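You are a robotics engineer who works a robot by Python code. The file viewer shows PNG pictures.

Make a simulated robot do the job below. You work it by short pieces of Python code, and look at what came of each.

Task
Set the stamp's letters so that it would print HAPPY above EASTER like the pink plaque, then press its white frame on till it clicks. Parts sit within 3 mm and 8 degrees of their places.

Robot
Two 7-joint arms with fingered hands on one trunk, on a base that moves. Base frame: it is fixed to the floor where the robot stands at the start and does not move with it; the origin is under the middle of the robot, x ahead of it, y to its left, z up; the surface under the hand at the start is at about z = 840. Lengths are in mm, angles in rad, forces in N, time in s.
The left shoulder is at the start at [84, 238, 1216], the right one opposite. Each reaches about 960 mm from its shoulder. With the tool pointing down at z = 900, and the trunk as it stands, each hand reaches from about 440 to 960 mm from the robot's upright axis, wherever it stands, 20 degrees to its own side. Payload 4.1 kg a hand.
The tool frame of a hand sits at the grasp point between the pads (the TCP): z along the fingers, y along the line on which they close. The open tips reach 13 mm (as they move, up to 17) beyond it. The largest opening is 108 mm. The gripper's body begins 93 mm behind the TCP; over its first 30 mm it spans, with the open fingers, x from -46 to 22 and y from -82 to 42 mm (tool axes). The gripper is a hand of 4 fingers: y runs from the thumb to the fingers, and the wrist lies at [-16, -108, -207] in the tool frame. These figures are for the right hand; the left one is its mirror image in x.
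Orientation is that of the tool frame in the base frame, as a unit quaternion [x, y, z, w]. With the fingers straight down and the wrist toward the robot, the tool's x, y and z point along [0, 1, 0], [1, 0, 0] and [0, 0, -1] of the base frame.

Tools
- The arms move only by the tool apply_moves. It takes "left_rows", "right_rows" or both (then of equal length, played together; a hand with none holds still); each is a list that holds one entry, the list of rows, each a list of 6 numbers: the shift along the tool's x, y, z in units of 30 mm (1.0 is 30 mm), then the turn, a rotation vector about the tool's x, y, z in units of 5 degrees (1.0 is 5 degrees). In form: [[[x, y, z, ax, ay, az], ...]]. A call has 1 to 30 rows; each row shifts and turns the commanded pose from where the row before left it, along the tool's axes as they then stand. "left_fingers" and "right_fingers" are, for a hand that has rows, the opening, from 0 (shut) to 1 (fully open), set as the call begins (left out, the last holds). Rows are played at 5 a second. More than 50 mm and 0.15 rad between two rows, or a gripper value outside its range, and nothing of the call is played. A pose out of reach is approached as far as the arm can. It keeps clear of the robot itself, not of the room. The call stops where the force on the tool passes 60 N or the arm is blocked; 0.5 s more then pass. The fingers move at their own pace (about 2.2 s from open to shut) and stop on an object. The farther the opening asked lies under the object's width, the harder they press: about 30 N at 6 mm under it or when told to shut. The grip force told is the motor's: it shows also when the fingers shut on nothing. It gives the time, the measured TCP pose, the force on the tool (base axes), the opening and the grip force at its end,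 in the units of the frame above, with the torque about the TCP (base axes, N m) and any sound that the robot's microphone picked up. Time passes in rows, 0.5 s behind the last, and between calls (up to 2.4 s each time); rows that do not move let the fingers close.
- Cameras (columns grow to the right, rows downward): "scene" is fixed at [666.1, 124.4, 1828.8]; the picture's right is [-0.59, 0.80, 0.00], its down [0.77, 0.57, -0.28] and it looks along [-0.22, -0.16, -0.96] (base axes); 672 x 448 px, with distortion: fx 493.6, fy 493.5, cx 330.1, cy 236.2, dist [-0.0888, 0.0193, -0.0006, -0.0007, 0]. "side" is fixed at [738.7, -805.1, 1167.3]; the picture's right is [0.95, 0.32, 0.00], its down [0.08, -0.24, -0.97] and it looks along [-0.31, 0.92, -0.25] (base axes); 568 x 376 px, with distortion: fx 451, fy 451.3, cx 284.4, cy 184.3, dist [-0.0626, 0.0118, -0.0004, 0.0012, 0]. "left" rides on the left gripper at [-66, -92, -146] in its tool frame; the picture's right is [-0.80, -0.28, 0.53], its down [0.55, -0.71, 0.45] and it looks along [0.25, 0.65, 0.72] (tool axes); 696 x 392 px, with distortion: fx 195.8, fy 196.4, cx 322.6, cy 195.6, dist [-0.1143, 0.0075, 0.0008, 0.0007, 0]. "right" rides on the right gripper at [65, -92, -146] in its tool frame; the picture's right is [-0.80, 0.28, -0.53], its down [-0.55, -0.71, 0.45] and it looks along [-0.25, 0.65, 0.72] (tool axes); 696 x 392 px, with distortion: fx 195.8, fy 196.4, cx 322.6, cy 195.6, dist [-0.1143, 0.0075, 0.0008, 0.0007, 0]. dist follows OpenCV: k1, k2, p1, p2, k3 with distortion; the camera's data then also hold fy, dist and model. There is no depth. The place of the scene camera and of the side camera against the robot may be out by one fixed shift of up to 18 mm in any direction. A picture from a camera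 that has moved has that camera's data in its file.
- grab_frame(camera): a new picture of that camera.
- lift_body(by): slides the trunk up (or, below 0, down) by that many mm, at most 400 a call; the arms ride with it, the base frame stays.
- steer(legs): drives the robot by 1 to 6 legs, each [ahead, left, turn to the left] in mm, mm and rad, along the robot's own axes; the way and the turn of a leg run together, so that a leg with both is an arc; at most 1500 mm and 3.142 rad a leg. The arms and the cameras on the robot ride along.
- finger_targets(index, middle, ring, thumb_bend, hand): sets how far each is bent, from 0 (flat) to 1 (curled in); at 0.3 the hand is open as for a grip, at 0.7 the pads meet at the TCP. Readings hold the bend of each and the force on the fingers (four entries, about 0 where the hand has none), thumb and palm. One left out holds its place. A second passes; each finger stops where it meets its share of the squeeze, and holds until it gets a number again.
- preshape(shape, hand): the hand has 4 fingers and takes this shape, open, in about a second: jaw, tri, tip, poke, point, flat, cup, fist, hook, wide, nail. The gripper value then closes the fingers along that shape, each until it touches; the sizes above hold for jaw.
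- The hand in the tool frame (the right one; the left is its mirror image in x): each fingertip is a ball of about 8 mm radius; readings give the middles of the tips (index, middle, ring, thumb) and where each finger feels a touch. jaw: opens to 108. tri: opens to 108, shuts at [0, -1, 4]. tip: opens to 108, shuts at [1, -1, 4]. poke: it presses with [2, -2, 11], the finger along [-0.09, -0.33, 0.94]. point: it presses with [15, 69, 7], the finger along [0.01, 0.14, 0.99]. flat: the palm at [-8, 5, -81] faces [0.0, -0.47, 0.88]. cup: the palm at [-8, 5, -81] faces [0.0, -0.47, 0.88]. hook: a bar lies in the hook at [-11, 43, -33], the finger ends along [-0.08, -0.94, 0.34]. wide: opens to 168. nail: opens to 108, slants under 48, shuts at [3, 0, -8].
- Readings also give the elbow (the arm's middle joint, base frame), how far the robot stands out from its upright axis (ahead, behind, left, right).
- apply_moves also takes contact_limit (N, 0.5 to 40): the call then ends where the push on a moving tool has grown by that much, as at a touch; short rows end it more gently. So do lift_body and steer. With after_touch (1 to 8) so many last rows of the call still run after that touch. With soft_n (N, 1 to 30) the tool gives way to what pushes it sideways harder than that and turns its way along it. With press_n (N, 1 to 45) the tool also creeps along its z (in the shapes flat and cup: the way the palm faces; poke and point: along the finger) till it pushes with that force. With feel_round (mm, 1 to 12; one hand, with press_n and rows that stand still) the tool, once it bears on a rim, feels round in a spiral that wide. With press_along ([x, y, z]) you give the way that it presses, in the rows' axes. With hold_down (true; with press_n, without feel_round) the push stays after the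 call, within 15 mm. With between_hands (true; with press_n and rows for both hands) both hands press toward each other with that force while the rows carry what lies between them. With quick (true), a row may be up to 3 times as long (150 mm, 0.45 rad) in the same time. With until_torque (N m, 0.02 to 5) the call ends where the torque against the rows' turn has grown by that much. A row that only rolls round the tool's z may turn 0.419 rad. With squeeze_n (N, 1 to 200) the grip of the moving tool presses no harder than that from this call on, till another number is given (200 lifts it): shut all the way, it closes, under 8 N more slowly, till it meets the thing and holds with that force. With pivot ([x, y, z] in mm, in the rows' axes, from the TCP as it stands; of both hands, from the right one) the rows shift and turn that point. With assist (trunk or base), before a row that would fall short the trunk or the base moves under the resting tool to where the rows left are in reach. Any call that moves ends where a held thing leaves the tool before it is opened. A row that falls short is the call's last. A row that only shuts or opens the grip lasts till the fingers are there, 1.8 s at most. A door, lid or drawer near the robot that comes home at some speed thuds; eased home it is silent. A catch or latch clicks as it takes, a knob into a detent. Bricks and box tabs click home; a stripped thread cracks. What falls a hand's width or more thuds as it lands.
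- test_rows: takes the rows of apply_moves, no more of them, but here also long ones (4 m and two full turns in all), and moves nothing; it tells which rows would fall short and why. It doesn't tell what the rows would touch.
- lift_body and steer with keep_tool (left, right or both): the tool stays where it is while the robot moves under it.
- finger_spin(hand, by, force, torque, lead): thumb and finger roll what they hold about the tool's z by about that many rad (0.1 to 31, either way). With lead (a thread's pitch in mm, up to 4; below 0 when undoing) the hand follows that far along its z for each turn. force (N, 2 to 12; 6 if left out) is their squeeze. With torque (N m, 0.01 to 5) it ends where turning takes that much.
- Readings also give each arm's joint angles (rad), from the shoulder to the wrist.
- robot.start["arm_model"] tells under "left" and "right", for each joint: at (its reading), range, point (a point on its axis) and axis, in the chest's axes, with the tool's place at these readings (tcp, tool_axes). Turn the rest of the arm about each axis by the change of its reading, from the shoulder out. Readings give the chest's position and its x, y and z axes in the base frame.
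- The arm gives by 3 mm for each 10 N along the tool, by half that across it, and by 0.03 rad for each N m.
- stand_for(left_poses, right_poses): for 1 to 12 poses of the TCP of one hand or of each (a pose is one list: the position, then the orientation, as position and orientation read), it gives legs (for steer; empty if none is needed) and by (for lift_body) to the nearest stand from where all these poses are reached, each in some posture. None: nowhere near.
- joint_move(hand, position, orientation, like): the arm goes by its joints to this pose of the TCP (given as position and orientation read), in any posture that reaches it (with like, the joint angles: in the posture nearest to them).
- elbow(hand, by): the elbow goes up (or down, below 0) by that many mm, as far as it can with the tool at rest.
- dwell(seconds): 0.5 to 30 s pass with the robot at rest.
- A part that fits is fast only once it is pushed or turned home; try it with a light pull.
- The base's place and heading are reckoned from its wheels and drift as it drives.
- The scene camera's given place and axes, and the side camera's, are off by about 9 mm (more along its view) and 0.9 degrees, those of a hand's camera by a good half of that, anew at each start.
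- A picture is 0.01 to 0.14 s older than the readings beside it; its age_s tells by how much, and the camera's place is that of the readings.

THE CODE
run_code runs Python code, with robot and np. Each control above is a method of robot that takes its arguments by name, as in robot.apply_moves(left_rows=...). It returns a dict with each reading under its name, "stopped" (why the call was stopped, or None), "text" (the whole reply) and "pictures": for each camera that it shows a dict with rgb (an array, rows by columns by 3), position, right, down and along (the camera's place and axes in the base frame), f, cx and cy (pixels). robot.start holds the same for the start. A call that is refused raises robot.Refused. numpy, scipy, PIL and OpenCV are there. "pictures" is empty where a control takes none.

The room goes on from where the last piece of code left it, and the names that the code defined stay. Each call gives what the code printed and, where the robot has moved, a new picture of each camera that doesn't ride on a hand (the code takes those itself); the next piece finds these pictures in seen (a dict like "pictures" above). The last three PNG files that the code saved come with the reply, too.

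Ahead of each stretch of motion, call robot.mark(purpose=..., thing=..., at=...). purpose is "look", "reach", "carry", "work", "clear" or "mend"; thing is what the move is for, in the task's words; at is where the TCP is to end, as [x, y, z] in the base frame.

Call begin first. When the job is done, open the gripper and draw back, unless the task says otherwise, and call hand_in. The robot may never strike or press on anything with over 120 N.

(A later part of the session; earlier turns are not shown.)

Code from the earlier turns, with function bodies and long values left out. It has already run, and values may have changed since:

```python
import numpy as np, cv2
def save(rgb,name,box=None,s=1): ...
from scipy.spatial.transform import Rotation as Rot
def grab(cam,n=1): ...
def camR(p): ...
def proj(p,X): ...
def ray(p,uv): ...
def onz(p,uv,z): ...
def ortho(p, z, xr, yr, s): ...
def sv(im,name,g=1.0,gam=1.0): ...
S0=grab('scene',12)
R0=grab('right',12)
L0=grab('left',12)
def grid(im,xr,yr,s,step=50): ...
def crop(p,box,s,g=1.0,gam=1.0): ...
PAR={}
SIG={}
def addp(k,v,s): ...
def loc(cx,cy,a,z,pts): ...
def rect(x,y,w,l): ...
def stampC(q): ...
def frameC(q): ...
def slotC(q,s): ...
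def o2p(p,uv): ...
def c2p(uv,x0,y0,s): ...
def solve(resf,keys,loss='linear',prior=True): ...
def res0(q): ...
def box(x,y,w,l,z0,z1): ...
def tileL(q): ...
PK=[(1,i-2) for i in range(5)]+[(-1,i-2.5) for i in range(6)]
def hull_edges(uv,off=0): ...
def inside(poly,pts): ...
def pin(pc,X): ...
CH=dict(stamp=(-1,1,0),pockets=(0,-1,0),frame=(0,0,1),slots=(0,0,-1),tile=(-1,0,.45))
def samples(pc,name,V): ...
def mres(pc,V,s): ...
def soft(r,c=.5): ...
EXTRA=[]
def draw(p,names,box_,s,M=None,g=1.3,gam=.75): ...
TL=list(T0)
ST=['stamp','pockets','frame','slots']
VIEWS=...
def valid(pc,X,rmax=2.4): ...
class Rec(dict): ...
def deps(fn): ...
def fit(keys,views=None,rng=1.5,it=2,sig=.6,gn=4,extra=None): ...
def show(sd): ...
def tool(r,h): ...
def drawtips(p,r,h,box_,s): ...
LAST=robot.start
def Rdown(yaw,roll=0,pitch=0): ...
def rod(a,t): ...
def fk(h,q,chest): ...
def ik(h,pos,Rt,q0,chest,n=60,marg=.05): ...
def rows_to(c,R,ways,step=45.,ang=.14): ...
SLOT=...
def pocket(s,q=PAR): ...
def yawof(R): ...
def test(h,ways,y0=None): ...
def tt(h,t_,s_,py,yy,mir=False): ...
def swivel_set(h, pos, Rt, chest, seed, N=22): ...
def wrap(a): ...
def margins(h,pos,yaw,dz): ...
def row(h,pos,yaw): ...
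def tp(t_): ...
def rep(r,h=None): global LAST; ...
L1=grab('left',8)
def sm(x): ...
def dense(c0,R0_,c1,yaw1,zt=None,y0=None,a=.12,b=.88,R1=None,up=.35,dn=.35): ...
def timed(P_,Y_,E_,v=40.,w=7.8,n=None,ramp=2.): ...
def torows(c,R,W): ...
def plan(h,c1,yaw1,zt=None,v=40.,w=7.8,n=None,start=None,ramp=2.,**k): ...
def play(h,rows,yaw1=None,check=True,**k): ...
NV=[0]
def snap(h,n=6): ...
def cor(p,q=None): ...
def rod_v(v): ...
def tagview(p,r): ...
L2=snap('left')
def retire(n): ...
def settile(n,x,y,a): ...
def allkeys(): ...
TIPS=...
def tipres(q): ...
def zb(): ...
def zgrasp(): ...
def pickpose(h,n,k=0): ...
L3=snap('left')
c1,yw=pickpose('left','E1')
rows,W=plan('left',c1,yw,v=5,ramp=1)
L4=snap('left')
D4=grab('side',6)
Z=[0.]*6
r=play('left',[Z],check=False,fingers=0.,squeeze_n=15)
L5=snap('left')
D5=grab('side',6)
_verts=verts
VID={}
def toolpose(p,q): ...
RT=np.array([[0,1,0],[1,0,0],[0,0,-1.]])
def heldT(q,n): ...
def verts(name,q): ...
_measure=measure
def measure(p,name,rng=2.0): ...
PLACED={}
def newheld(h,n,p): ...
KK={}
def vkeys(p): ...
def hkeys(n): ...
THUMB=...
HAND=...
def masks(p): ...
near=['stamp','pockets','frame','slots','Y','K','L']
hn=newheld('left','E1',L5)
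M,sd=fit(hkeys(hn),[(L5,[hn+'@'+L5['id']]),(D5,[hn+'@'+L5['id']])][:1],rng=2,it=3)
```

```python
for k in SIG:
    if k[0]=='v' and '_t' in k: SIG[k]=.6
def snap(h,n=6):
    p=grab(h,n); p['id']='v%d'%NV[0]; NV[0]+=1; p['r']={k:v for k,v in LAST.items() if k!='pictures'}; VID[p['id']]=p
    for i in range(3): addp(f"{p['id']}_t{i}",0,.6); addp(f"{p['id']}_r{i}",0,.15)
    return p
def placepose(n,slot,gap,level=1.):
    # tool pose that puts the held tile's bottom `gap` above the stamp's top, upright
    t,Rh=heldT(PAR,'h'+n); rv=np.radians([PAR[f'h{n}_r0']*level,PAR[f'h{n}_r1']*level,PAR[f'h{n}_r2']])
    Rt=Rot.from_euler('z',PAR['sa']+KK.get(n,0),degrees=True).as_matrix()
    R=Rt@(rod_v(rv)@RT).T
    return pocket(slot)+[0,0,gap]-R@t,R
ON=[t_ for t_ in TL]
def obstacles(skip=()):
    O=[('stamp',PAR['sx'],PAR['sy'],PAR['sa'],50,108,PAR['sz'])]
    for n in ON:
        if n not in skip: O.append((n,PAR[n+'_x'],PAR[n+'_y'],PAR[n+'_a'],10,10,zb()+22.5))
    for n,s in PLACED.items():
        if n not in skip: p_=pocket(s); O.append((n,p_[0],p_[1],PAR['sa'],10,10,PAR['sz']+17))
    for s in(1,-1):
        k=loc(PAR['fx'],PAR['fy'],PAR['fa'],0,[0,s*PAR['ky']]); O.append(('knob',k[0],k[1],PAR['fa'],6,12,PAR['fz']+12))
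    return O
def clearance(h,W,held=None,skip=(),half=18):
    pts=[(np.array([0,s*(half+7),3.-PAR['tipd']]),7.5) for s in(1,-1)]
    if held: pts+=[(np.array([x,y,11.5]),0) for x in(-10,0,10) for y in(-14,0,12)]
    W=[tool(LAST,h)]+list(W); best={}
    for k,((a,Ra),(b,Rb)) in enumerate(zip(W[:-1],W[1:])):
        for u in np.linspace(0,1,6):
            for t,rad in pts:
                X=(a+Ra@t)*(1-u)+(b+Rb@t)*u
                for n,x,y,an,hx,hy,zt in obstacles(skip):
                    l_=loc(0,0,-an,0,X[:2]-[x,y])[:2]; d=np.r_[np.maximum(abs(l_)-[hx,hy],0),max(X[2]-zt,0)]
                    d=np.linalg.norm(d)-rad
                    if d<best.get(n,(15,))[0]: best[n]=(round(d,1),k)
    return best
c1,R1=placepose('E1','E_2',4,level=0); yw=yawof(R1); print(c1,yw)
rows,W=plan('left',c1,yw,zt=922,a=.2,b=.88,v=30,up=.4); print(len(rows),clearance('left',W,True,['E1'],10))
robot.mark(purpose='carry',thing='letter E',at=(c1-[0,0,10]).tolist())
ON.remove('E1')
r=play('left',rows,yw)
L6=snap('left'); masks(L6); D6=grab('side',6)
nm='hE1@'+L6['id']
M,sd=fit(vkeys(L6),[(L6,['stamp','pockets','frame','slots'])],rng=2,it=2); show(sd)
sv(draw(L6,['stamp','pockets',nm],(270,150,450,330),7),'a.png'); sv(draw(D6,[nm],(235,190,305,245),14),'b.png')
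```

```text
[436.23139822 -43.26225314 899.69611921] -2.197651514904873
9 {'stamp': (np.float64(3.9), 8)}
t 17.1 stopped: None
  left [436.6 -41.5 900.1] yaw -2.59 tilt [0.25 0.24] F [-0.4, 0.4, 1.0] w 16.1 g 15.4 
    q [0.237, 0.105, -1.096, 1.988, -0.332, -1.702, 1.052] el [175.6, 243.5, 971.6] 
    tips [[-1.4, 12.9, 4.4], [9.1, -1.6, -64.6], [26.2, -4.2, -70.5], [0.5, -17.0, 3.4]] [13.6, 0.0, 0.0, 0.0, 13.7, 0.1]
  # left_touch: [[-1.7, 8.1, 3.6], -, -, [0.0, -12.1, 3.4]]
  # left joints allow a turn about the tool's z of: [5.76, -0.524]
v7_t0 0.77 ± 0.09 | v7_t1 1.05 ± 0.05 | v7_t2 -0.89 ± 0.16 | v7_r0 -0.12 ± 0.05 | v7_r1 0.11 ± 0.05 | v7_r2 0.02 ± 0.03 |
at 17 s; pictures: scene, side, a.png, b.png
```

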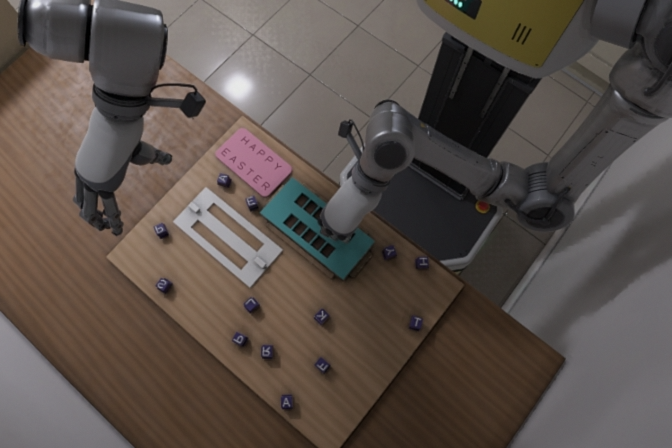

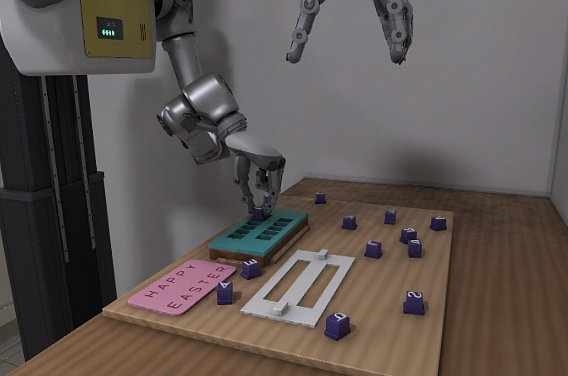

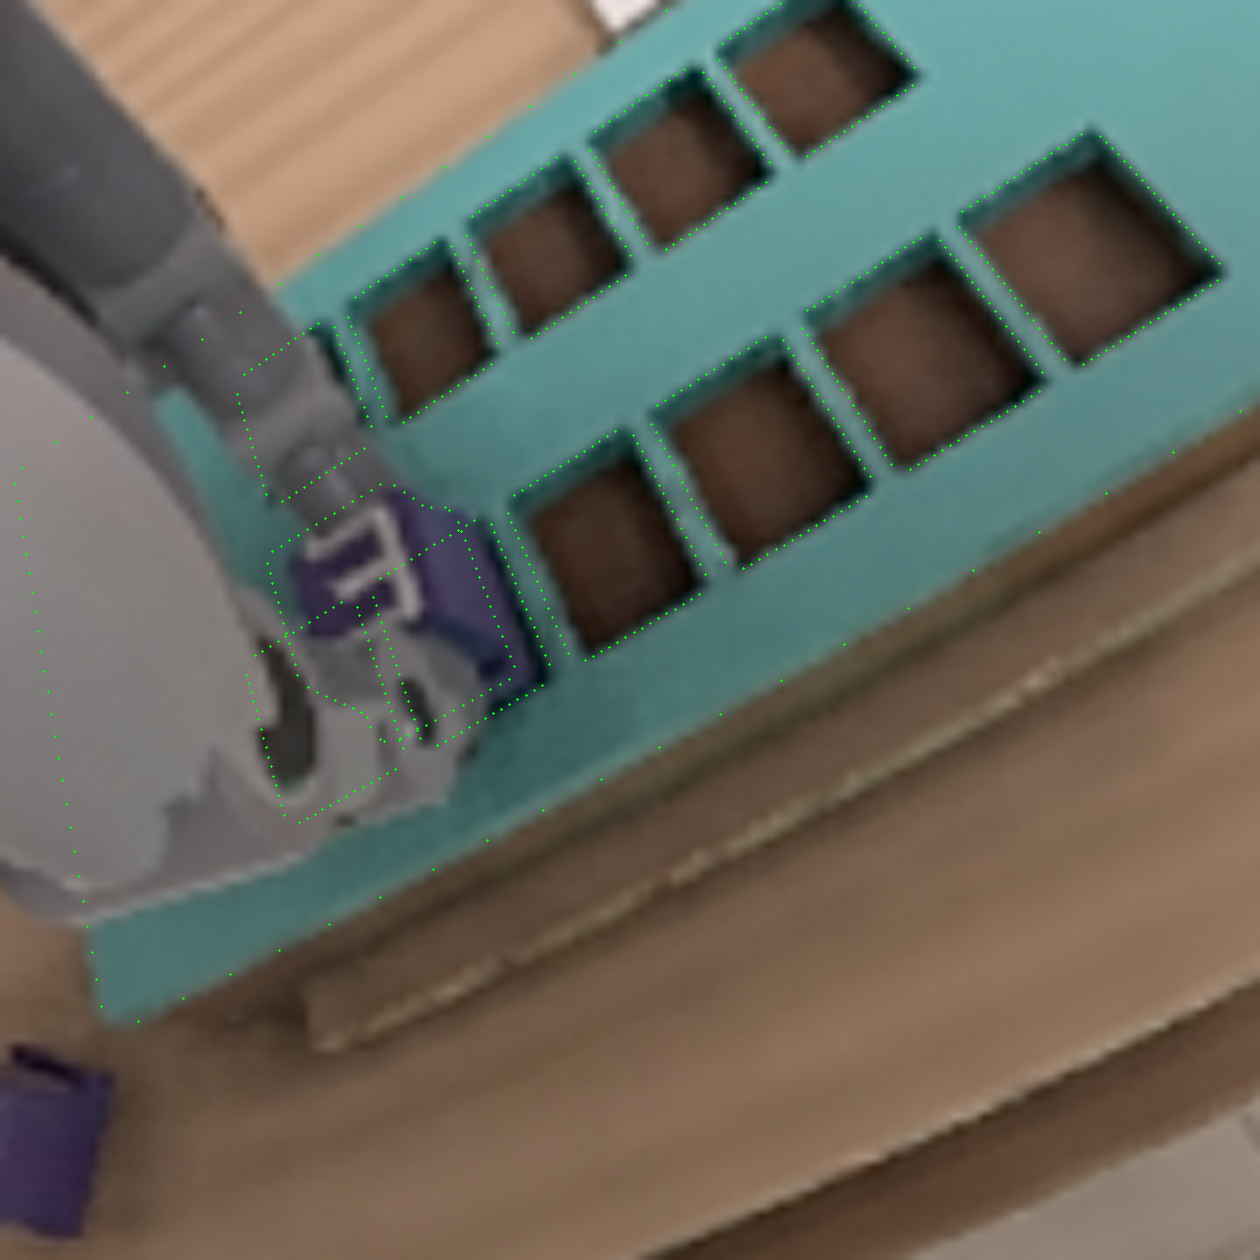

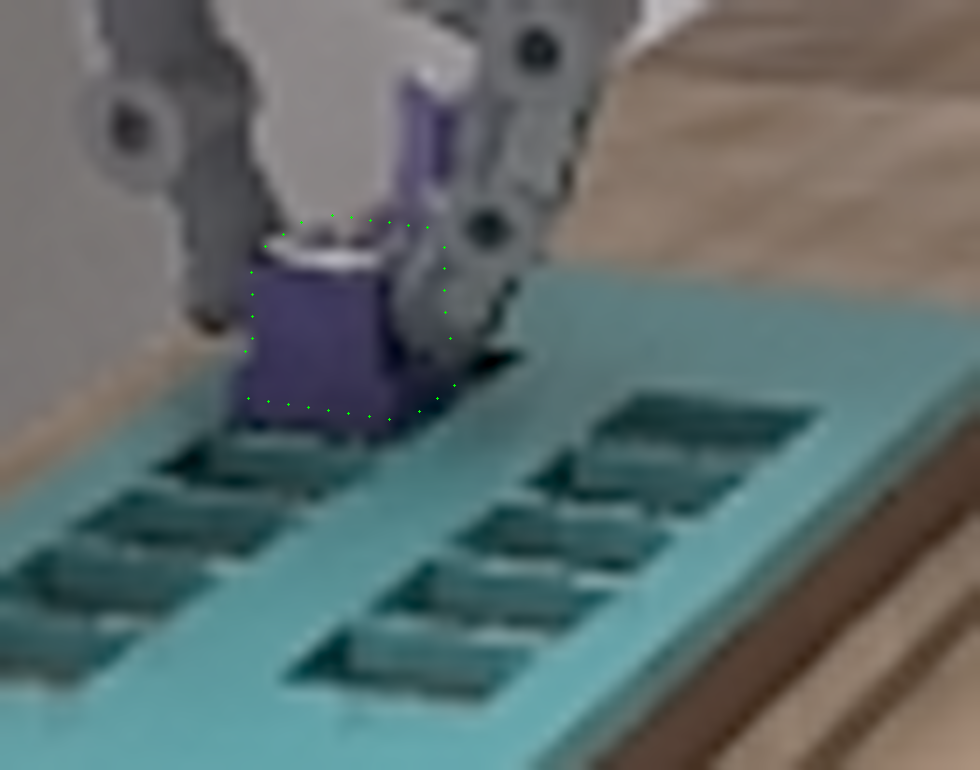

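```python
for p in(L0,L1,L2,L3,L4,L5,L6):
    c,R=tool(p['r'],'left'); print((R.T@(p['position']-c)).round(2),np.degrees(Rot.from_matrix(camR(p)@R).as_rotvec()).round(2),p['std'].round(2))
g=robot.grab_frame(camera='left'); print(g['text'],g['taken'],g['pictures']['left']['position'],L6['position'])
for i in range(3): SIG[f'hE1_t{i}']=[1.5,1.5,1.5][i]; SIG[f'hE1_r{i}']=[3,4,2][i]
M,sd=fit(hkeys('hE1'),[(L6,[nm])],rng=3,it=3); M,sd=fit(hkeys('hE1'),[(L6,[nm])],rng=1.5,it=2); show(sd)
sv(np.hstack([draw(L6,[nm],(295,210,355,270),13),draw(D6,[nm],(235,185,295,245),13)]),'a.png')
```

```text
[ -65.4   -91.31 -145.04] [ 34.33  48.17 141.32] 3.34
[ -65.9   -90.1  -144.87] [ 34.21  48.04 141.38] 3.38
[ -63.85  -89.73 -144.85] [ 33.9   48.12 141.53] 6.01
[ -63.87  -89.27 -144.53] [ 34.36  48.02 141.36] 4.14
[ -65.26  -90.06 -145.44] [ 34.45  48.23 141.2 ] 2.55
[ -65.14  -89.99 -145.54] [ 34.43  48.23 141.22] 4.24
[ -66.77  -91.37 -144.78] [ 34.31  48.11 141.42] 6.6
taken  [ 342.9 -104.7 1045. ] [ 342.9 -104.7 1045. ]
hE1_t0 -2.09 ± 0.35 | hE1_t1 -2.78 ± 0.63 | hE1_t2 12.69 ± 0.96 | hE1_r0 -0.28 ± 2.06 | hE1_r1 0.08 ± 1.31 | hE1_r2 0.26 ± 1.07 |
at 17 s; pictures: a.png
```

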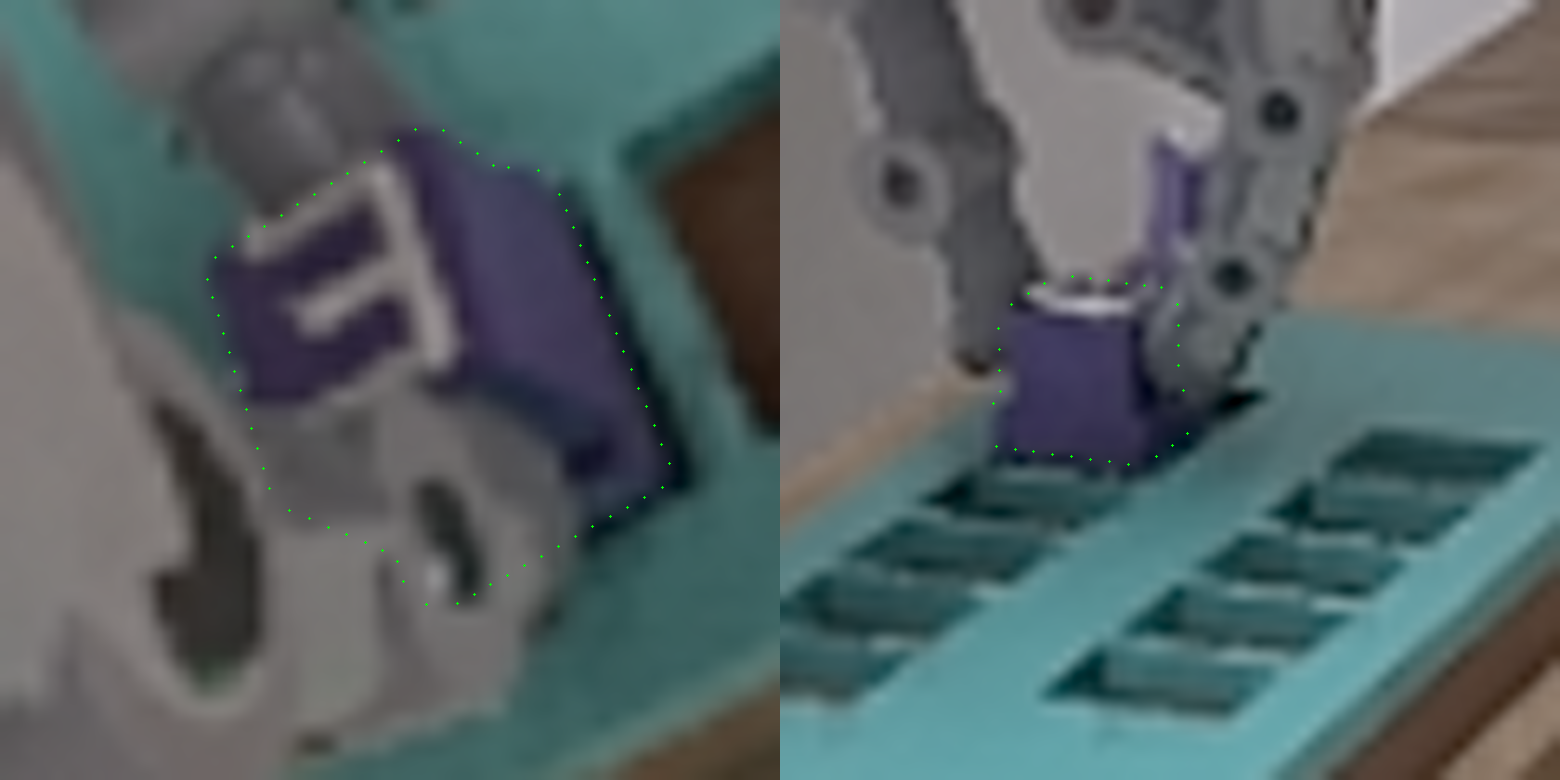

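```python
Mx=np.diag([-1.,1,1])
RcL=Rot.from_rotvec(np.radians([34.29,48.12,141.35])).as_matrix()   # camera axes (rows) in the tool frame
c,R=tool(robot.start,'right'); RcR=camR(R0)@R; print((R.T@(R0['position']-c)).round(2))
NOM=dict(left=(np.array([-65.2,-90.3,-145.0]),RcL),right=(np.array([65.2,-90.3,-145.0]),np.diag([-1.,1,1])@RcL@Mx))
print(NOM['right'][1].round(3),RcR.round(3))
def rigid(p):
    h=p['name']
    if 'raw' not in p: p['raw']=(p['position'].copy(),camR(p))
    t,Rc=NOM[h]; c,R=tool(p['r'],h); R2=p['raw'][1].T@Rc
    Rm=R@rod_v(.5*Rot.from_matrix(R.T@R2).as_rotvec()); c2=p['raw'][0]-Rm@t
    p['c']=(c+c2)/2; p['R']=Rm; p['position']=p['c']+Rm@t; p['right'],p['down'],p['along']=Rc@Rm.T; VID[p['id']]=p
def cor(p,q=None):
    q=q or PAR; c=p['name']; R=camR(p)
    rv=np.array([q[f'{c}_r{i}'] for i in range(3)]); tv=np.array([q[f'{c}_t{i}'] for i in range(3)])
    pos=p['position']+tv@R; Rn=rod_v(np.radians(rv))@R
    if 'id' in p:
        d=p['id']; tc=p['c']; dR=rod_v(np.radians([q[f'{d}_r{i}'] for i in range(3)]))
        pos=tc+dR@(pos-tc)+np.array([q[f'{d}_t{i}'] for i in range(3)]); Rn=Rn@dR.T
    o=dict(p); o['position']=pos; o['right'],o['down'],o['along']=Rn
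    return o
def toolpose(p,q=PAR):
    d=p['id']; dR=rod_v(np.radians([q[f'{d}_r{i}'] for i in range(3)]))
    return p['c']+np.array([q[f'{d}_t{i}'] for i in range(3)]),dR@p['R']
_snap=snap
def snap(h,n=6):
    p=_snap(h,n); rigid(p); return p
for p in(L0,R0,L1,L2,L3,L4,L5,L6): rigid(p)
def tipres(q):
    o=[]
    for p,r,h,i,uv in TIPS:
        c,R=toolpose(p,q) if 'id' in p else tool(r,h)
        o.append((proj(cor(p,q),c+R@(np.array(r[h+'_fingertips'][i])-[0,0,q['tipd']]))-uv)/1.0)
    return np.concatenate(o)
EXTRA[:]=[tipres]
VIEWS.append((L6,['stamp','pockets','frame','slots'])); VIEWS[1][1].append('pockets')
def allkeys(): return [k for k in PAR if k not in('ky','kl','kw','kh') and k[0]!='h']
M,sd=fit(allkeys(),rng=2.5,it=2); M,sd=fit(allkeys(),rng=1.5,it=2)
show({k:sd[k] for k in sd if k in('sx','sy','sz','sa','fz','ft','pa','pb','pp','pr','tw','tf','tl','th','tipd','st') or k[:4] in('left','righ')})
for p in(L0,L1,L2,L3,L4,L5,L6): print(p['r']['left_position'],toolpose(p)[0].round(2),[round(PAR[k],2) for k in vkeys(p)])
hn=newheld('left','E1',L5); print([round(PAR[k],2) for k in hkeys(hn)])
M,sd=fit(hkeys(hn),[(L5,[hn+'@'+L5['id']])],rng=2,it=3); show(sd)
for i in range(3): SIG[f'hE1_t{i}']=[1.5,1.5,1.5][i]; SIG[f'hE1_r{i}']=[3,4,2][i]
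M,sd=fit(hkeys('hE1'),[(L6,[nm])],rng=2.5,it=3); M,sd=fit(hkeys('hE1'),[(L6,[nm])],rng=1.5,it=2); show(sd)
sv(np.hstack([draw(L6,[nm],(295,210,355,270),13),draw(D6,[nm,'pockets'],(235,185,295,245),13)]),'a.png')
```

```text
[  66.9   -91.52 -147.24]
[[-0.798  0.283 -0.532]
 [-0.549 -0.706  0.448]
 [-0.249  0.649  0.718]] [[-0.798  0.283 -0.532]
 [-0.549 -0.704  0.45 ]
 [-0.248  0.651  0.717]]
left_t0 -2.95 ± 1.16 | left_r0 0.52 ± 0.07 | left_t1 0.37 ± 1.04 | left_r1 -0.11 ± 0.06 | left_t2 2.03 ± 1.52 | left_r2 -0.16 ± 0.07 | right_t0 3.62 ± 1.31 | right_r0 0.63 ± 0.14 | right_t1 2.53 ± 1.17 | right_r1 0.29 ± 0.14 | right_t2 1.83 ± 1.68 | right_r2 0.13 ± 0.13 | sx 457.04 ± 0.62 | sy -79.94 ± 0.57 | sa -2.91 ± 0.09 | sz 883.43 ± 2.03 | pp 23.79 ± 0.04 | pa 26.84 ± 0.05 | pb 20.8 ± 0.04 | pr 24.11 ± 0.04 | fz 861.14 ± 2.04 | ft 1.38 ± 0.11 | tw 19.98 ± 0.06 | tl 19.29 ± 0.11 | tf 25.85 ± 0.08 | th 20.16 ± 0.11 | st 5.8 ± 0.17 | tipd 5.3 ± 2.01 | 
[633.5, 266.5, 1053.7] [ 632.78  266.81 1053.79] [-0.25, 0.4, 0.04, -0.08, -0.14, 0.04]
[632.6, 266.9, 1053.8] [ 632.67  266.56 1053.37] [0.02, 0.04, -0.32, -0.11, -0.13, 0.04]
[516.2, 128.7, 930.2] [516.68 128.79 930.72] [0.1, -0.3, 0.72, 0.07, 0.07, -0.01]
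[513.7, 70.7, 902.9] [514.19  70.74 902.63] [-0.17, -0.5, -0.02, 0.08, -0.0, 0.0]
[514.9, 70.7, 872.3] [515.37  71.06 872.98] [0.25, 0.39, 0.38, 0.12, 0.04, -0.03]
[514.7, 70.7, 872.3] [515.23  71.03 872.86] [0.28, 0.32, 0.22, 0.08, 0.06, -0.04]
[436.6, -41.5, 900.1] [435.95 -42.32 899.21] [-0.06, -0.08, -0.78, -0.11, 0.11, 0.04]
[0.55, -2.38, 13.11, -0.07, 0.14, 0.32]
hE1_t0 0.21 ± 0.21 | hE1_t1 -1.99 ± 0.43 | hE1_t2 13.14 ± 0.37 | hE1_r0 0.46 ± 1.94 | hE1_r1 0.47 ± 0.94 | hE1_r2 0.76 ± 1.02 | 
hE1_t0 -0.16 ± 0.35 | hE1_t1 -1.77 ± 0.63 | hE1_t2 13.17 ± 0.95 | hE1_r0 0.5 ± 2.1 | hE1_r1 -0.29 ± 1.33 | hE1_r2 0.1 ± 1.07 |
at 17 s; pictures: a.png
```

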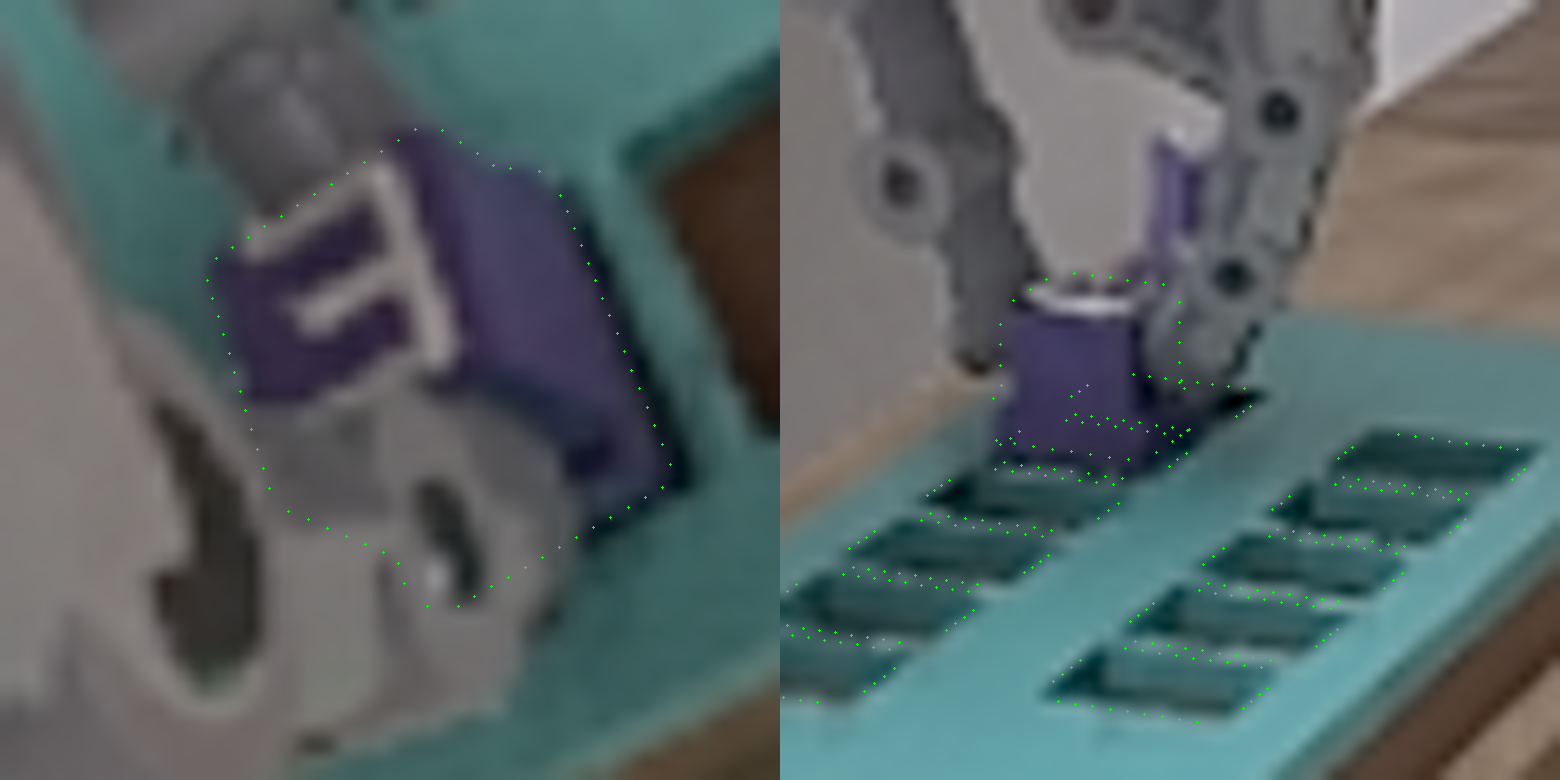

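```python
addp('zb',859,20)
def zb(): return PAR['zb']
_v0=_verts
def verts(name,q):
    if '@' in name:
        n,d=name.split('@'); c,R=toolpose(VID[d],q); t,Rh=heldT(q,n)
        return c+(t+tileL(q)@Rh.T)@R.T
    if name in ST: return _v0(name,q)
    return loc(q[name+'_x'],q[name+'_y'],q[name+'_a'],q['zb'],tileL(q))
M,sd=fit(allkeys(),rng=1.5,it=3)
show({k:sd[k] for k in sd if k in('sx','sy','sz','sa','fz','ft','zb','pa','pb','pp','pr','tw','tf','tl','th','tfh','tipd','st') or k[:4] in('left','righ')})
for p,m in M: print(p['name'],p.get('id'),[(n,round(float(np.median(mres(cor(p),verts(n,PAR),s))),2),round(float(np.std(mres(cor(p),verts(n,PAR),s))),2)) for n,s in m][:6])
hn=newheld('left','E1',L5); print([round(PAR[k],2) for k in hkeys(hn)])
M,sd=fit(hkeys(hn),[(L5,[hn+'@'+L5['id']]),(L6,[nm])],rng=2,it=3); show(sd)
def relerr(n,slot,p):
    c,R=toolpose(p); t,Rh=heldT(PAR,'h'+n); b=c+R@t; Rt=R@Rh
    return (b-pocket(slot)).round(2),np.degrees(Rot.from_matrix(Rot.from_euler('z',PAR['sa']+KK.get(n,0),degrees=True).as_matrix().T@Rt).as_rotvec()).round(2)
print(relerr('E1','E_2',L6))
sv(np.hstack([draw(L6,[nm],(295,210,355,270),13),draw(D6,[nm],(235,185,295,245),13)]),'a.png')
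```

```text
left_t0 -3.06 ± 1.15 | left_r0 0.64 ± 0.07 | left_t1 -0.23 ± 1.04 | left_r1 -0.27 ± 0.06 | left_t2 2.09 ± 1.51 | left_r2 -0.05 ± 0.07 | right_t0 3.25 ± 1.3 | right_r0 0.76 ± 0.14 | right_t1 2.02 ± 1.17 | right_r1 0.28 ± 0.14 | right_t2 2.19 ± 1.67 | right_r2 0.22 ± 0.13 | sx 456.74 ± 0.62 | sy -80.33 ± 0.57 | sa -2.77 ± 0.09 | sz 884.47 ± 2.02 | pp 23.75 ± 0.04 | pa 26.73 ± 0.05 | pb 20.77 ± 0.04 | pr 24.0 ± 0.04 | fz 861.92 ± 2.03 | ft 0.19 ± 0.12 | tw 19.72 ± 0.06 | tl 19.34 ± 0.1 | tf 25.59 ± 0.07 | th 21.18 ± 0.11 | tfh 6.07 ± 0.19 | st 6.0 ± 0.17 | tipd 5.18 ± 2.0 | zb 858.5 ± 2.03 | 
scene None [('stamp', -0.01, 0.13), ('pockets', 0.33, 0.17), ('frame', -0.04, 0.07), ('slots', 0.08, 0.07), ('A1', -0.01, 0.22), ('R', -0.13, 0.61)]
side None [('stamp', -0.08, 0.14), ('frame', 0.06, 0.21), ('slots', -0.06, 0.13), ('A1', -0.0, 0.43), ('P1', 0.1, 0.42), ('S', -0.05, 0.45)]
right v1 [('stamp', -0.16, 0.23), ('pockets', 0.23, 0.23), ('frame', -0.02, 0.26), ('slots', 0.01, 0.16), ('A1', 0.01, 0.3), ('R', -0.05, 0.56)]
left v0 [('stamp', -0.04, 0.22), ('frame', 0.02, 0.1), ('slots', -0.07, 0.05), ('A1', -0.03, 0.35), ('R', 0.02, 0.51), ('P1', 0.02, 0.32)]
left v3 [('stamp', 0.06, 0.27), ('pockets', 0.01, 0.13), ('frame', -0.02, 0.19), ('slots', 0.01, 0.13), ('E1', -0.14, 0.44), ('Y', -0.24, 0.64)]
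scene None [('E1', -0.14, 0.78), ('Y', -0.45, 0.39)]
left v2 [('stamp', -0.05, 0.25), ('frame', -0.01, 0.1), ('slots', -0.02, 0.07), ('A1', 0.11, 0.39), ('R', -0.02, 0.43), ('P1', -0.01, 0.25)]
left v4 [('stamp', 0.0, 0.27), ('pockets', -0.04, 0.13), ('frame', 0.01, 0.14), ('slots', 0.01, 0.14), ('E1', 0.15, 0.46), ('Y', 0.08, 0.58)]
left v5 [('stamp', 0.07, 0.26), ('pockets', -0.06, 0.14), ('frame', 0.01, 0.16), ('slots', 0.01, 0.14), ('Y', 0.12, 0.63), ('K', 0.1, 0.29)]
left v6 [('stamp', 0.09, 0.25), ('pockets', -0.05, 0.14), ('frame', -0.01, 0.16), ('slots', -0.01, 0.13), ('Y', 0.11, 0.63), ('K', 0.12, 0.3)]
left v7 [('stamp', 0.01, 0.18), ('pockets', 0.08, 0.39), ('frame', -0.03, 0.21), ('slots', 0.0, 0.13)]
[0.15, -2.13, 14.47, 0.01, 0.18, 0.06]
hE1_t0 -0.25 ± 0.17 | hE1_t1 -1.44 ± 0.34 | hE1_t2 14.51 ± 0.37 | hE1_r0 -0.21 ± 1.49 | hE1_r1 0.35 ± 0.72 | hE1_r2 0.42 ± 0.8 | 
(array([-0.11,  1.27,  0.93]), array([ 0.54,  0.07, -0.11]))
at 17 s; pictures: a.png
```

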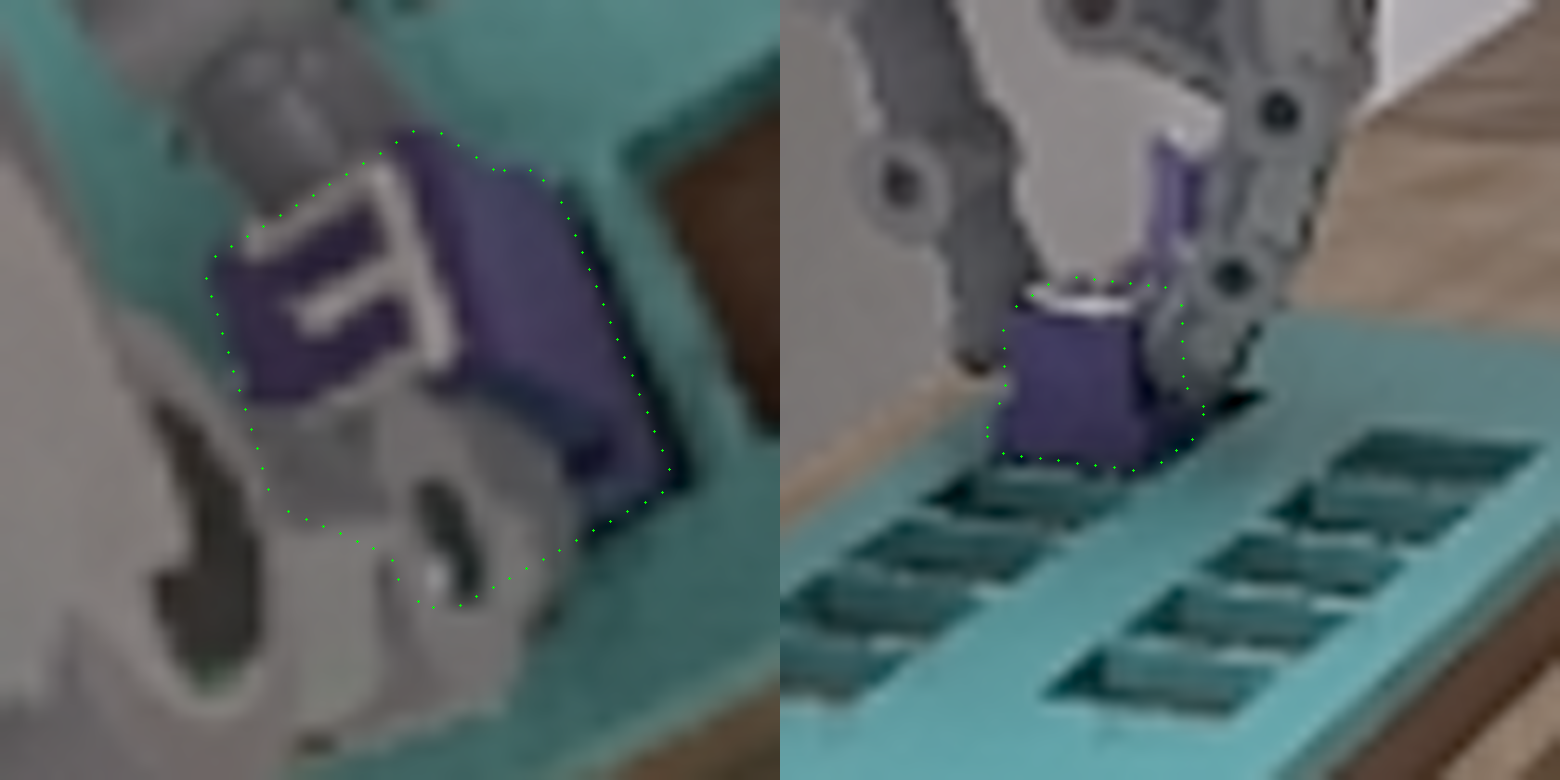

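```python
def insert(h,n,slot,p,limit=5,over=.6,dxy=(0,0),rot=True):
    c,R=toolpose(p); e,er=relerr(n,slot,p); t,Rh=heldT(PAR,'h'+n)
    er=np.array(er); er=np.where(abs(er)>np.array([1.2,2.,.5]),er,0) if rot else er*0
    Ra=Rot.from_euler('z',PAR['sa']+KK.get(n,0),degrees=True).as_matrix()
    R1=rod_v(-Ra@np.radians(er))@R
    top=pocket(slot)+[dxy[0],dxy[1],0]-R1@t
    z0=e[2]; zs=[min(z0,max(1.5,z0-2.))]
    while zs[-1]>1.6: zs.append(max(zs[-1]-3,1.5))
    if np.hypot(*e[:2])>.5 and len(zs)==1: zs.append(min(zs[-1],1.))
    zs+=[-.5,-2.,-3.5,-5.,-6-over]
    W=[(top+[0,0,z],R1) for z in zs]
    return play(h,torows(c,R,W),contact_limit=limit)
r=insert('left','E1','E_2',L6)
L7=snap('left'); masks(L7); D7=grab('side',6)
nm='hE1@'+L7['id']
M,sd=fit(vkeys(L7),[(L7,ST)],rng=2,it=3); print(relerr('E1','E_2',L7))
sv(np.hstack([draw(L7,[nm,'pockets'],(295,210,355,270),13),draw(D7,[nm],(235,185,295,245),13)]),'a.png')
```

```text
t 19.0 stopped: None
  left [437.4 -44.  893.1] yaw -2.59 tilt [0.25 0.24] F [-1.7, 1.2, 1.0] w 16.6 g 14.8 
    q [0.232, 0.106, -1.098, 1.969, -0.335, -1.679, 1.061] el [176.0, 247.3, 972.4] 
    tips [[-1.4, 12.9, 4.4], [9.1, -1.6, -64.6], [26.2, -4.2, -70.5], [0.5, -17.0, 3.4]] [12.8, 0.0, 0.0, 0.1, 14.4, 0.0]
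  # left_touch: [[-0.9, 7.2, 4.4], -, -, [0.6, -11.7, 3.1]]
  # left joints allow a turn about the tool's z of: [5.934, -0.524]
(array([ 0.24, -0.28, -6.46]), array([ 0.49,  0.01, -0.15]))
at 19 s; pictures: scene, side, a.png
```

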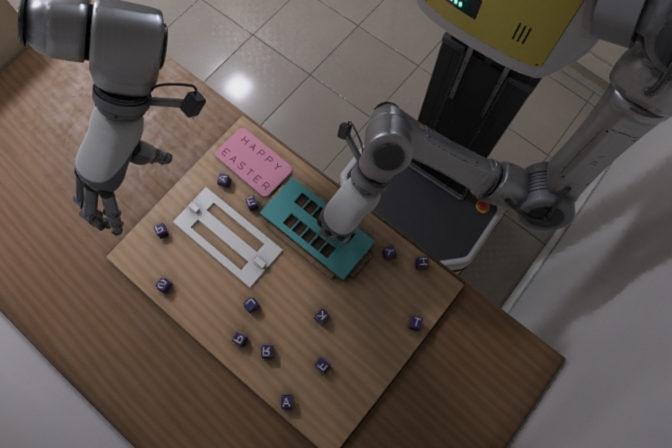

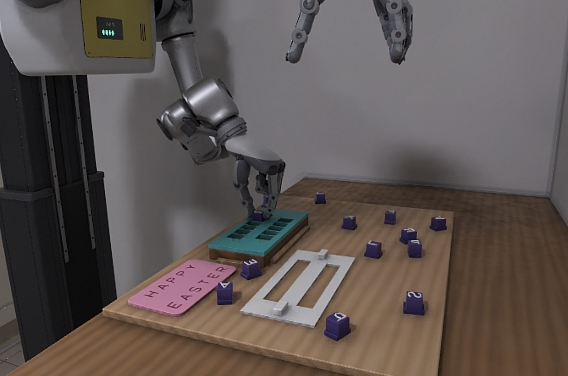

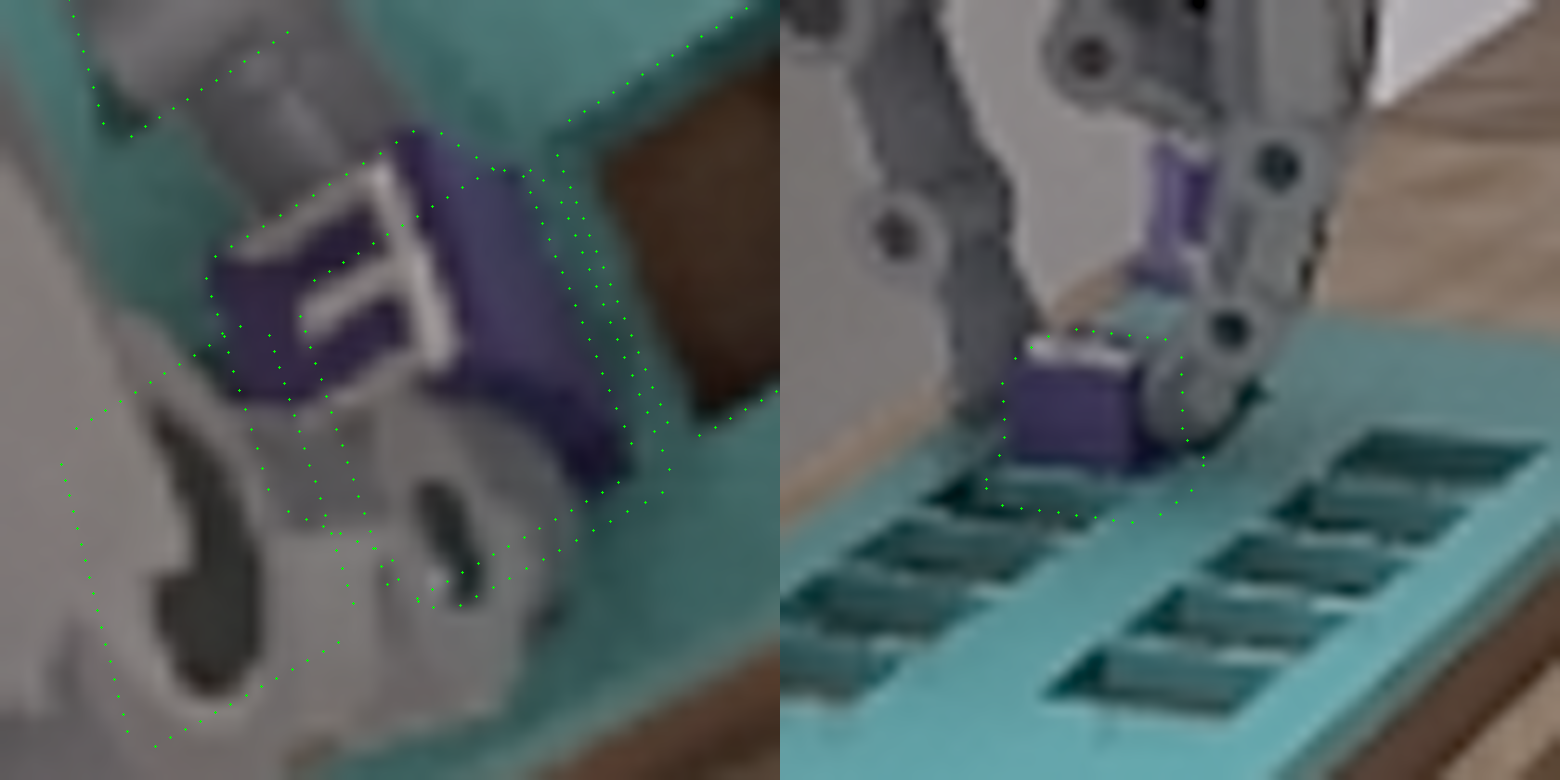

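```python
OFF=dict(left=np.array([-.3,-1.6,0]),right=np.array([.3,-1.6,0]))
def zgrasp(): return zb()+14.5
def placed(n,slot):
    PLACED[n]=slot
def fullset(): return [PK.index(SLOT[s]) for s in PLACED.values()]
def reach(h,n,k=0,zt=925,release=True,hov=26,a=.18,b=.9,fingers=.29,dry=False,yw=None,**kw):
    c1,y_=pickpose(h,n,k); yw=y_ if yw is None else y_+360*round((yw-y_)/360)
    rows,W=plan(h,c1+[0,0,hov],yw,zt=zt,a=a,b=b,**kw)
    print('rows',len(rows),'clear',clearance(h,W,half=15))
    if release: rows=[Z]+rows
    if dry: print(robot.test_rows(**{h+'_rows':[rows]})['text']); return
    robot.mark(purpose='reach',thing='letter '+n[0],at=c1.tolist())
    return play(h,rows,yw,fingers=fingers)
def visible(p,skip=()):
    # loose tiles that the hand does not hide
    pc=cor(p); o=[]
    for n in ON:
        if n in skip: continue
        X=np.array([[PAR[n+'_x'],PAR[n+'_y'],zb()+10]]); uv=proj(pc,X)[0]
        side=uv[0]>335 if p['name']=='left' else uv[0]<310
        if valid(pc,X,1.9)[0] and side and np.linalg.norm(X-pc['position'])<380: o.append(n)
    return o
def handmask(p):
    m=np.zeros(p['img'].shape[:2],np.uint8)
    poly=np.array([(0,140),(200,120),(275,125),(305,175),(332,215),(345,285),(280,290),(150,392),(0,392)])
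    if p['name']=='right': poly=np.c_[652-poly[:,0],poly[:,1]]; poly[poly[:,0]>640,0]=696
    return poly
def look_pick(h,n,show_=True):
    p=snap(h); p['full']=fullset()
    names=ST+sorted(set(visible(p)+[n])); 
    M,sd=fit(vkeys(p),[(p,[m for m in names if m!=n])],rng=2.5,it=2)
    old=[PAR[f'{n}_{s}'] for s in 'xya']
    VIEWS.append((p,names))
    M,sd=fit(vkeys(p)+[f'{n}_{s}' for s in 'xya'],[v for v in VIEWS if n in v[1]],rng=2,it=2)
    print('view',[round(PAR[k],2) for k in vkeys(p)],'tile',np.round(old,2),'->',[round(PAR[f'{n}_{s}'],2) for s in 'xya'])
    bx=(270,110,520,330) if h=='left' else (130,110,380,330)
    sv(draw(p,names,bx,5),'a.png'); return p
placed('E1','E_2')
robot.mark(purpose='clear',thing='letter E',at=[437,-44,920])
reach('left','Y',dry=True)
r=reach('left','Y')
V=look_pick('left','Y')
```

```text
rows 8 clear {'stamp': (np.float64(3.2), 0), 'E1': (np.float64(1.6), 0)}
every row is in reach
left fingertips at the last pose, as now bent (base frame): [[419.0, 58.0, 894.0], [413.0, 75.0, 962.0], [422.0, 91.0, 969.0], [396.0, 77.0, 895.0]]
rows 8 clear {'stamp': (np.float64(3.2), 0), 'E1': (np.float64(1.6), 0)}
t 22.1 stopped: None
  left [411.1  61.8 898.2] yaw -36.10 tilt [-0.21  0.15] F [1.2, -0.7, 1.0] w 35.2 g 0.2 
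    q [0.182, 0.578, -1.012, 2.316, 0.091, -1.326, 0.618] el [160.0, 425.2, 1016.5] 
    tips [[0.2, 24.4, 3.8], [9.1, -4.0, -51.3], [26.9, -7.8, -59.8], [2.1, -23.5, 4.0]] [0.1, 0.0, 0.1, 0.0, 0.1, 0.0]
  # left joints allow a turn about the tool's z of: [5.236, -1.571]
  # the left forearm leant on something, up to 31 N
view [-0.34, 0.8, 0.43, 0.06, 0.15, -0.04] tile [410.08  67.13 -36.19] -> [410.03, 67.02, -36.24]
at 22 s; pictures: scene, side, a.png
```

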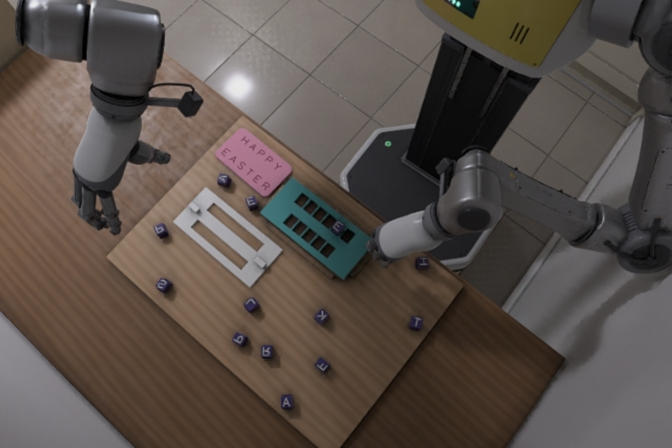

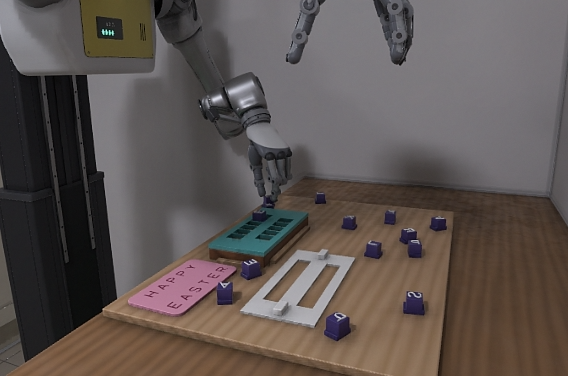

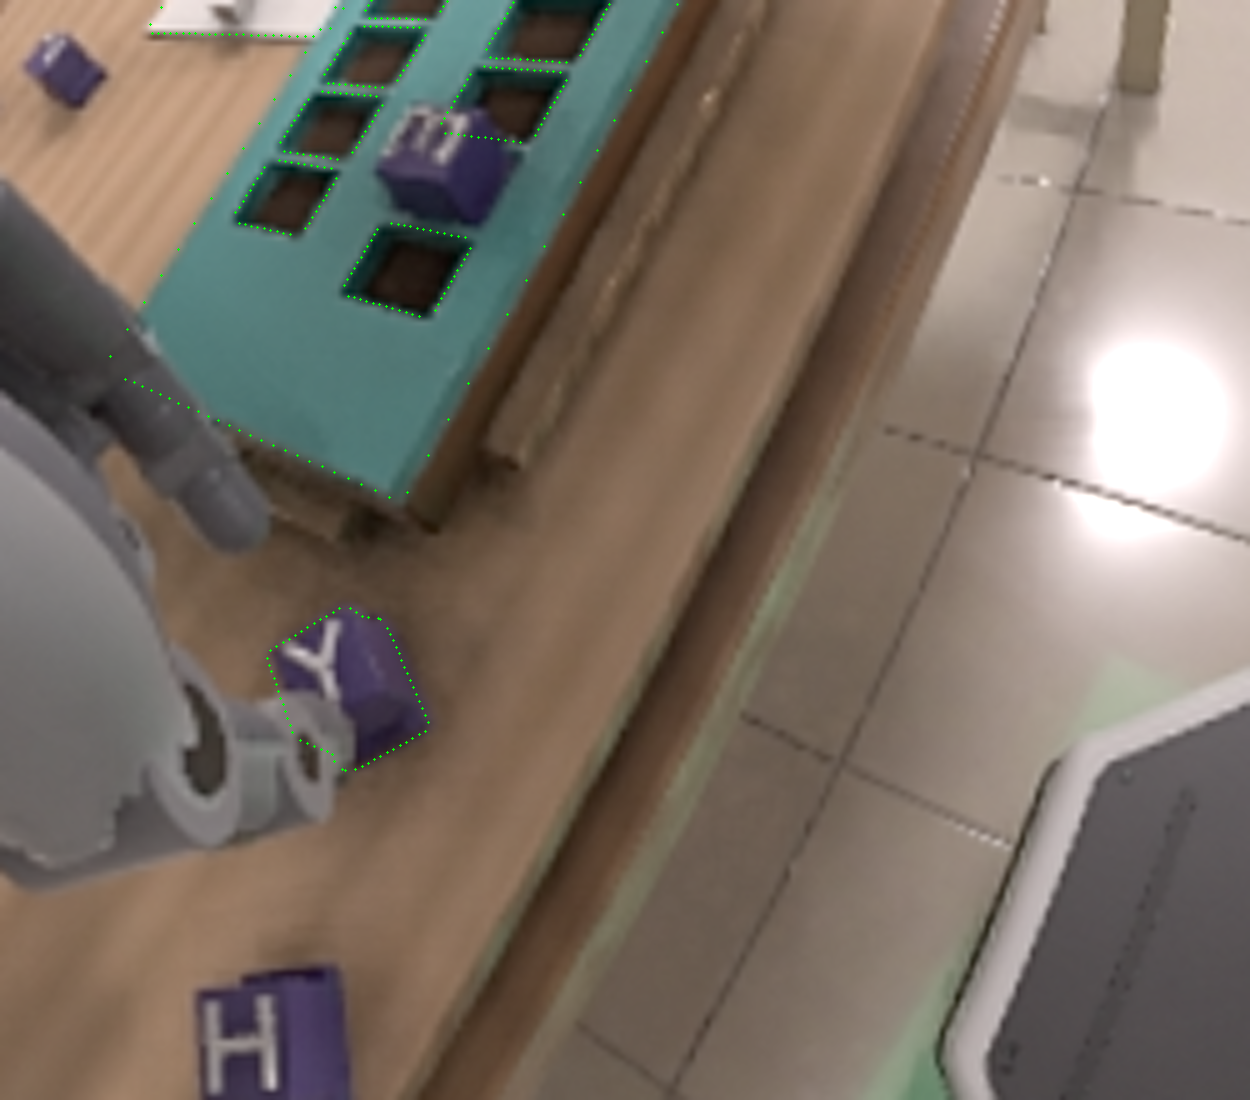

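```python
print(LAST['text'])
S3=grab('scene',6)
sv(crop(S3,(430,60,672,448),3.5,1.5,.7),'a.png')
sv(crop(S0,(430,60,672,448),3.5,1.5,.7),'b.png')
print(onz(cor(S0),[(503,318),(530,270),(580,200)],0).round(0), onz(cor(S3),[(564,360),(490,440)],848).round(0))
```

```text
t: 22.1
left_position: [411.1, 61.8, 898.2]
left_orientation: [0.891, 0.453, 0.002, 0.001]
left_ft_force: [1.2, -0.7, 1.0]
left_wrist_torque: [0.14, 0.04, 0.01]
left_gripper_width: 35.2
left_grip_force: 0.2
left_shape: tip
left_bend: [0.58, 0.93, 0.95, 0.57]
left_finger forces: [0.1, 0.0, 0.1, 0.0, 0.1, 0.0]
left_fingertips: [[0.2, 24.4, 3.8], [9.1, -4.0, -51.3], [26.9, -7.8, -59.8], [2.1, -23.5, 4.0]]
left_joint angles: [0.182, 0.578, -1.012, 2.316, 0.091, -1.326, 0.618]
left_elbow: [160.0, 425.2, 1016.5]
right_position: [633.7, -251.8, 1169.9]
right_orientation: [0.707, 0.708, 0.0, -0.002]
right_ft_force: [0.1, -0.3, 0.2]
right_wrist_torque: [-0.01, -0.03, 0.03]
right_gripper_width: 107.8
right_grip_force: 0.0
right_shape: jaw
right_bend: [0.3, 0.3, 0.3, 0.3]
right_finger forces: [0.1, 0.1, 0.0, 0.0, 0.1, 0.0]
right_fingertips: [[8.9, 60.2, 4.3], [-10.1, 62.1, 4.6], [-27.9, 62.4, -0.2], [-6.3, -61.0, 2.0]]
right_joint angles: [1.025, 1.14, -0.696, 1.857, -2.093, 1.428, -2.3]
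right_elbow: [329.1, -532.2, 1316.1]
left joints allow a turn about the tool's z of: [5.236, -1.571]
the left forearm leant on something, up to 31 N
trunk travel left (down, up): [-848.0, 92.0]
robot x, y, heading: [-6.1, -2.8, -0.001]
stands out: [716.0, 289.0, 497.0, 616.0]
chest position: [7.0, -5.1, 1339.8]
chest axes: [[1.0, -0.0008, -0.0047], [0.0008, 1.0, 0.0035], [0.0047, -0.0035, 1.0]]
[[ 116.  504.    0.]
 [-104.  494.    0.]
 [-479.  517.    0.]] [[378. 468. 848.]
 [590. 427. 848.]]
at 22 s; pictures: a.png, b.png
```

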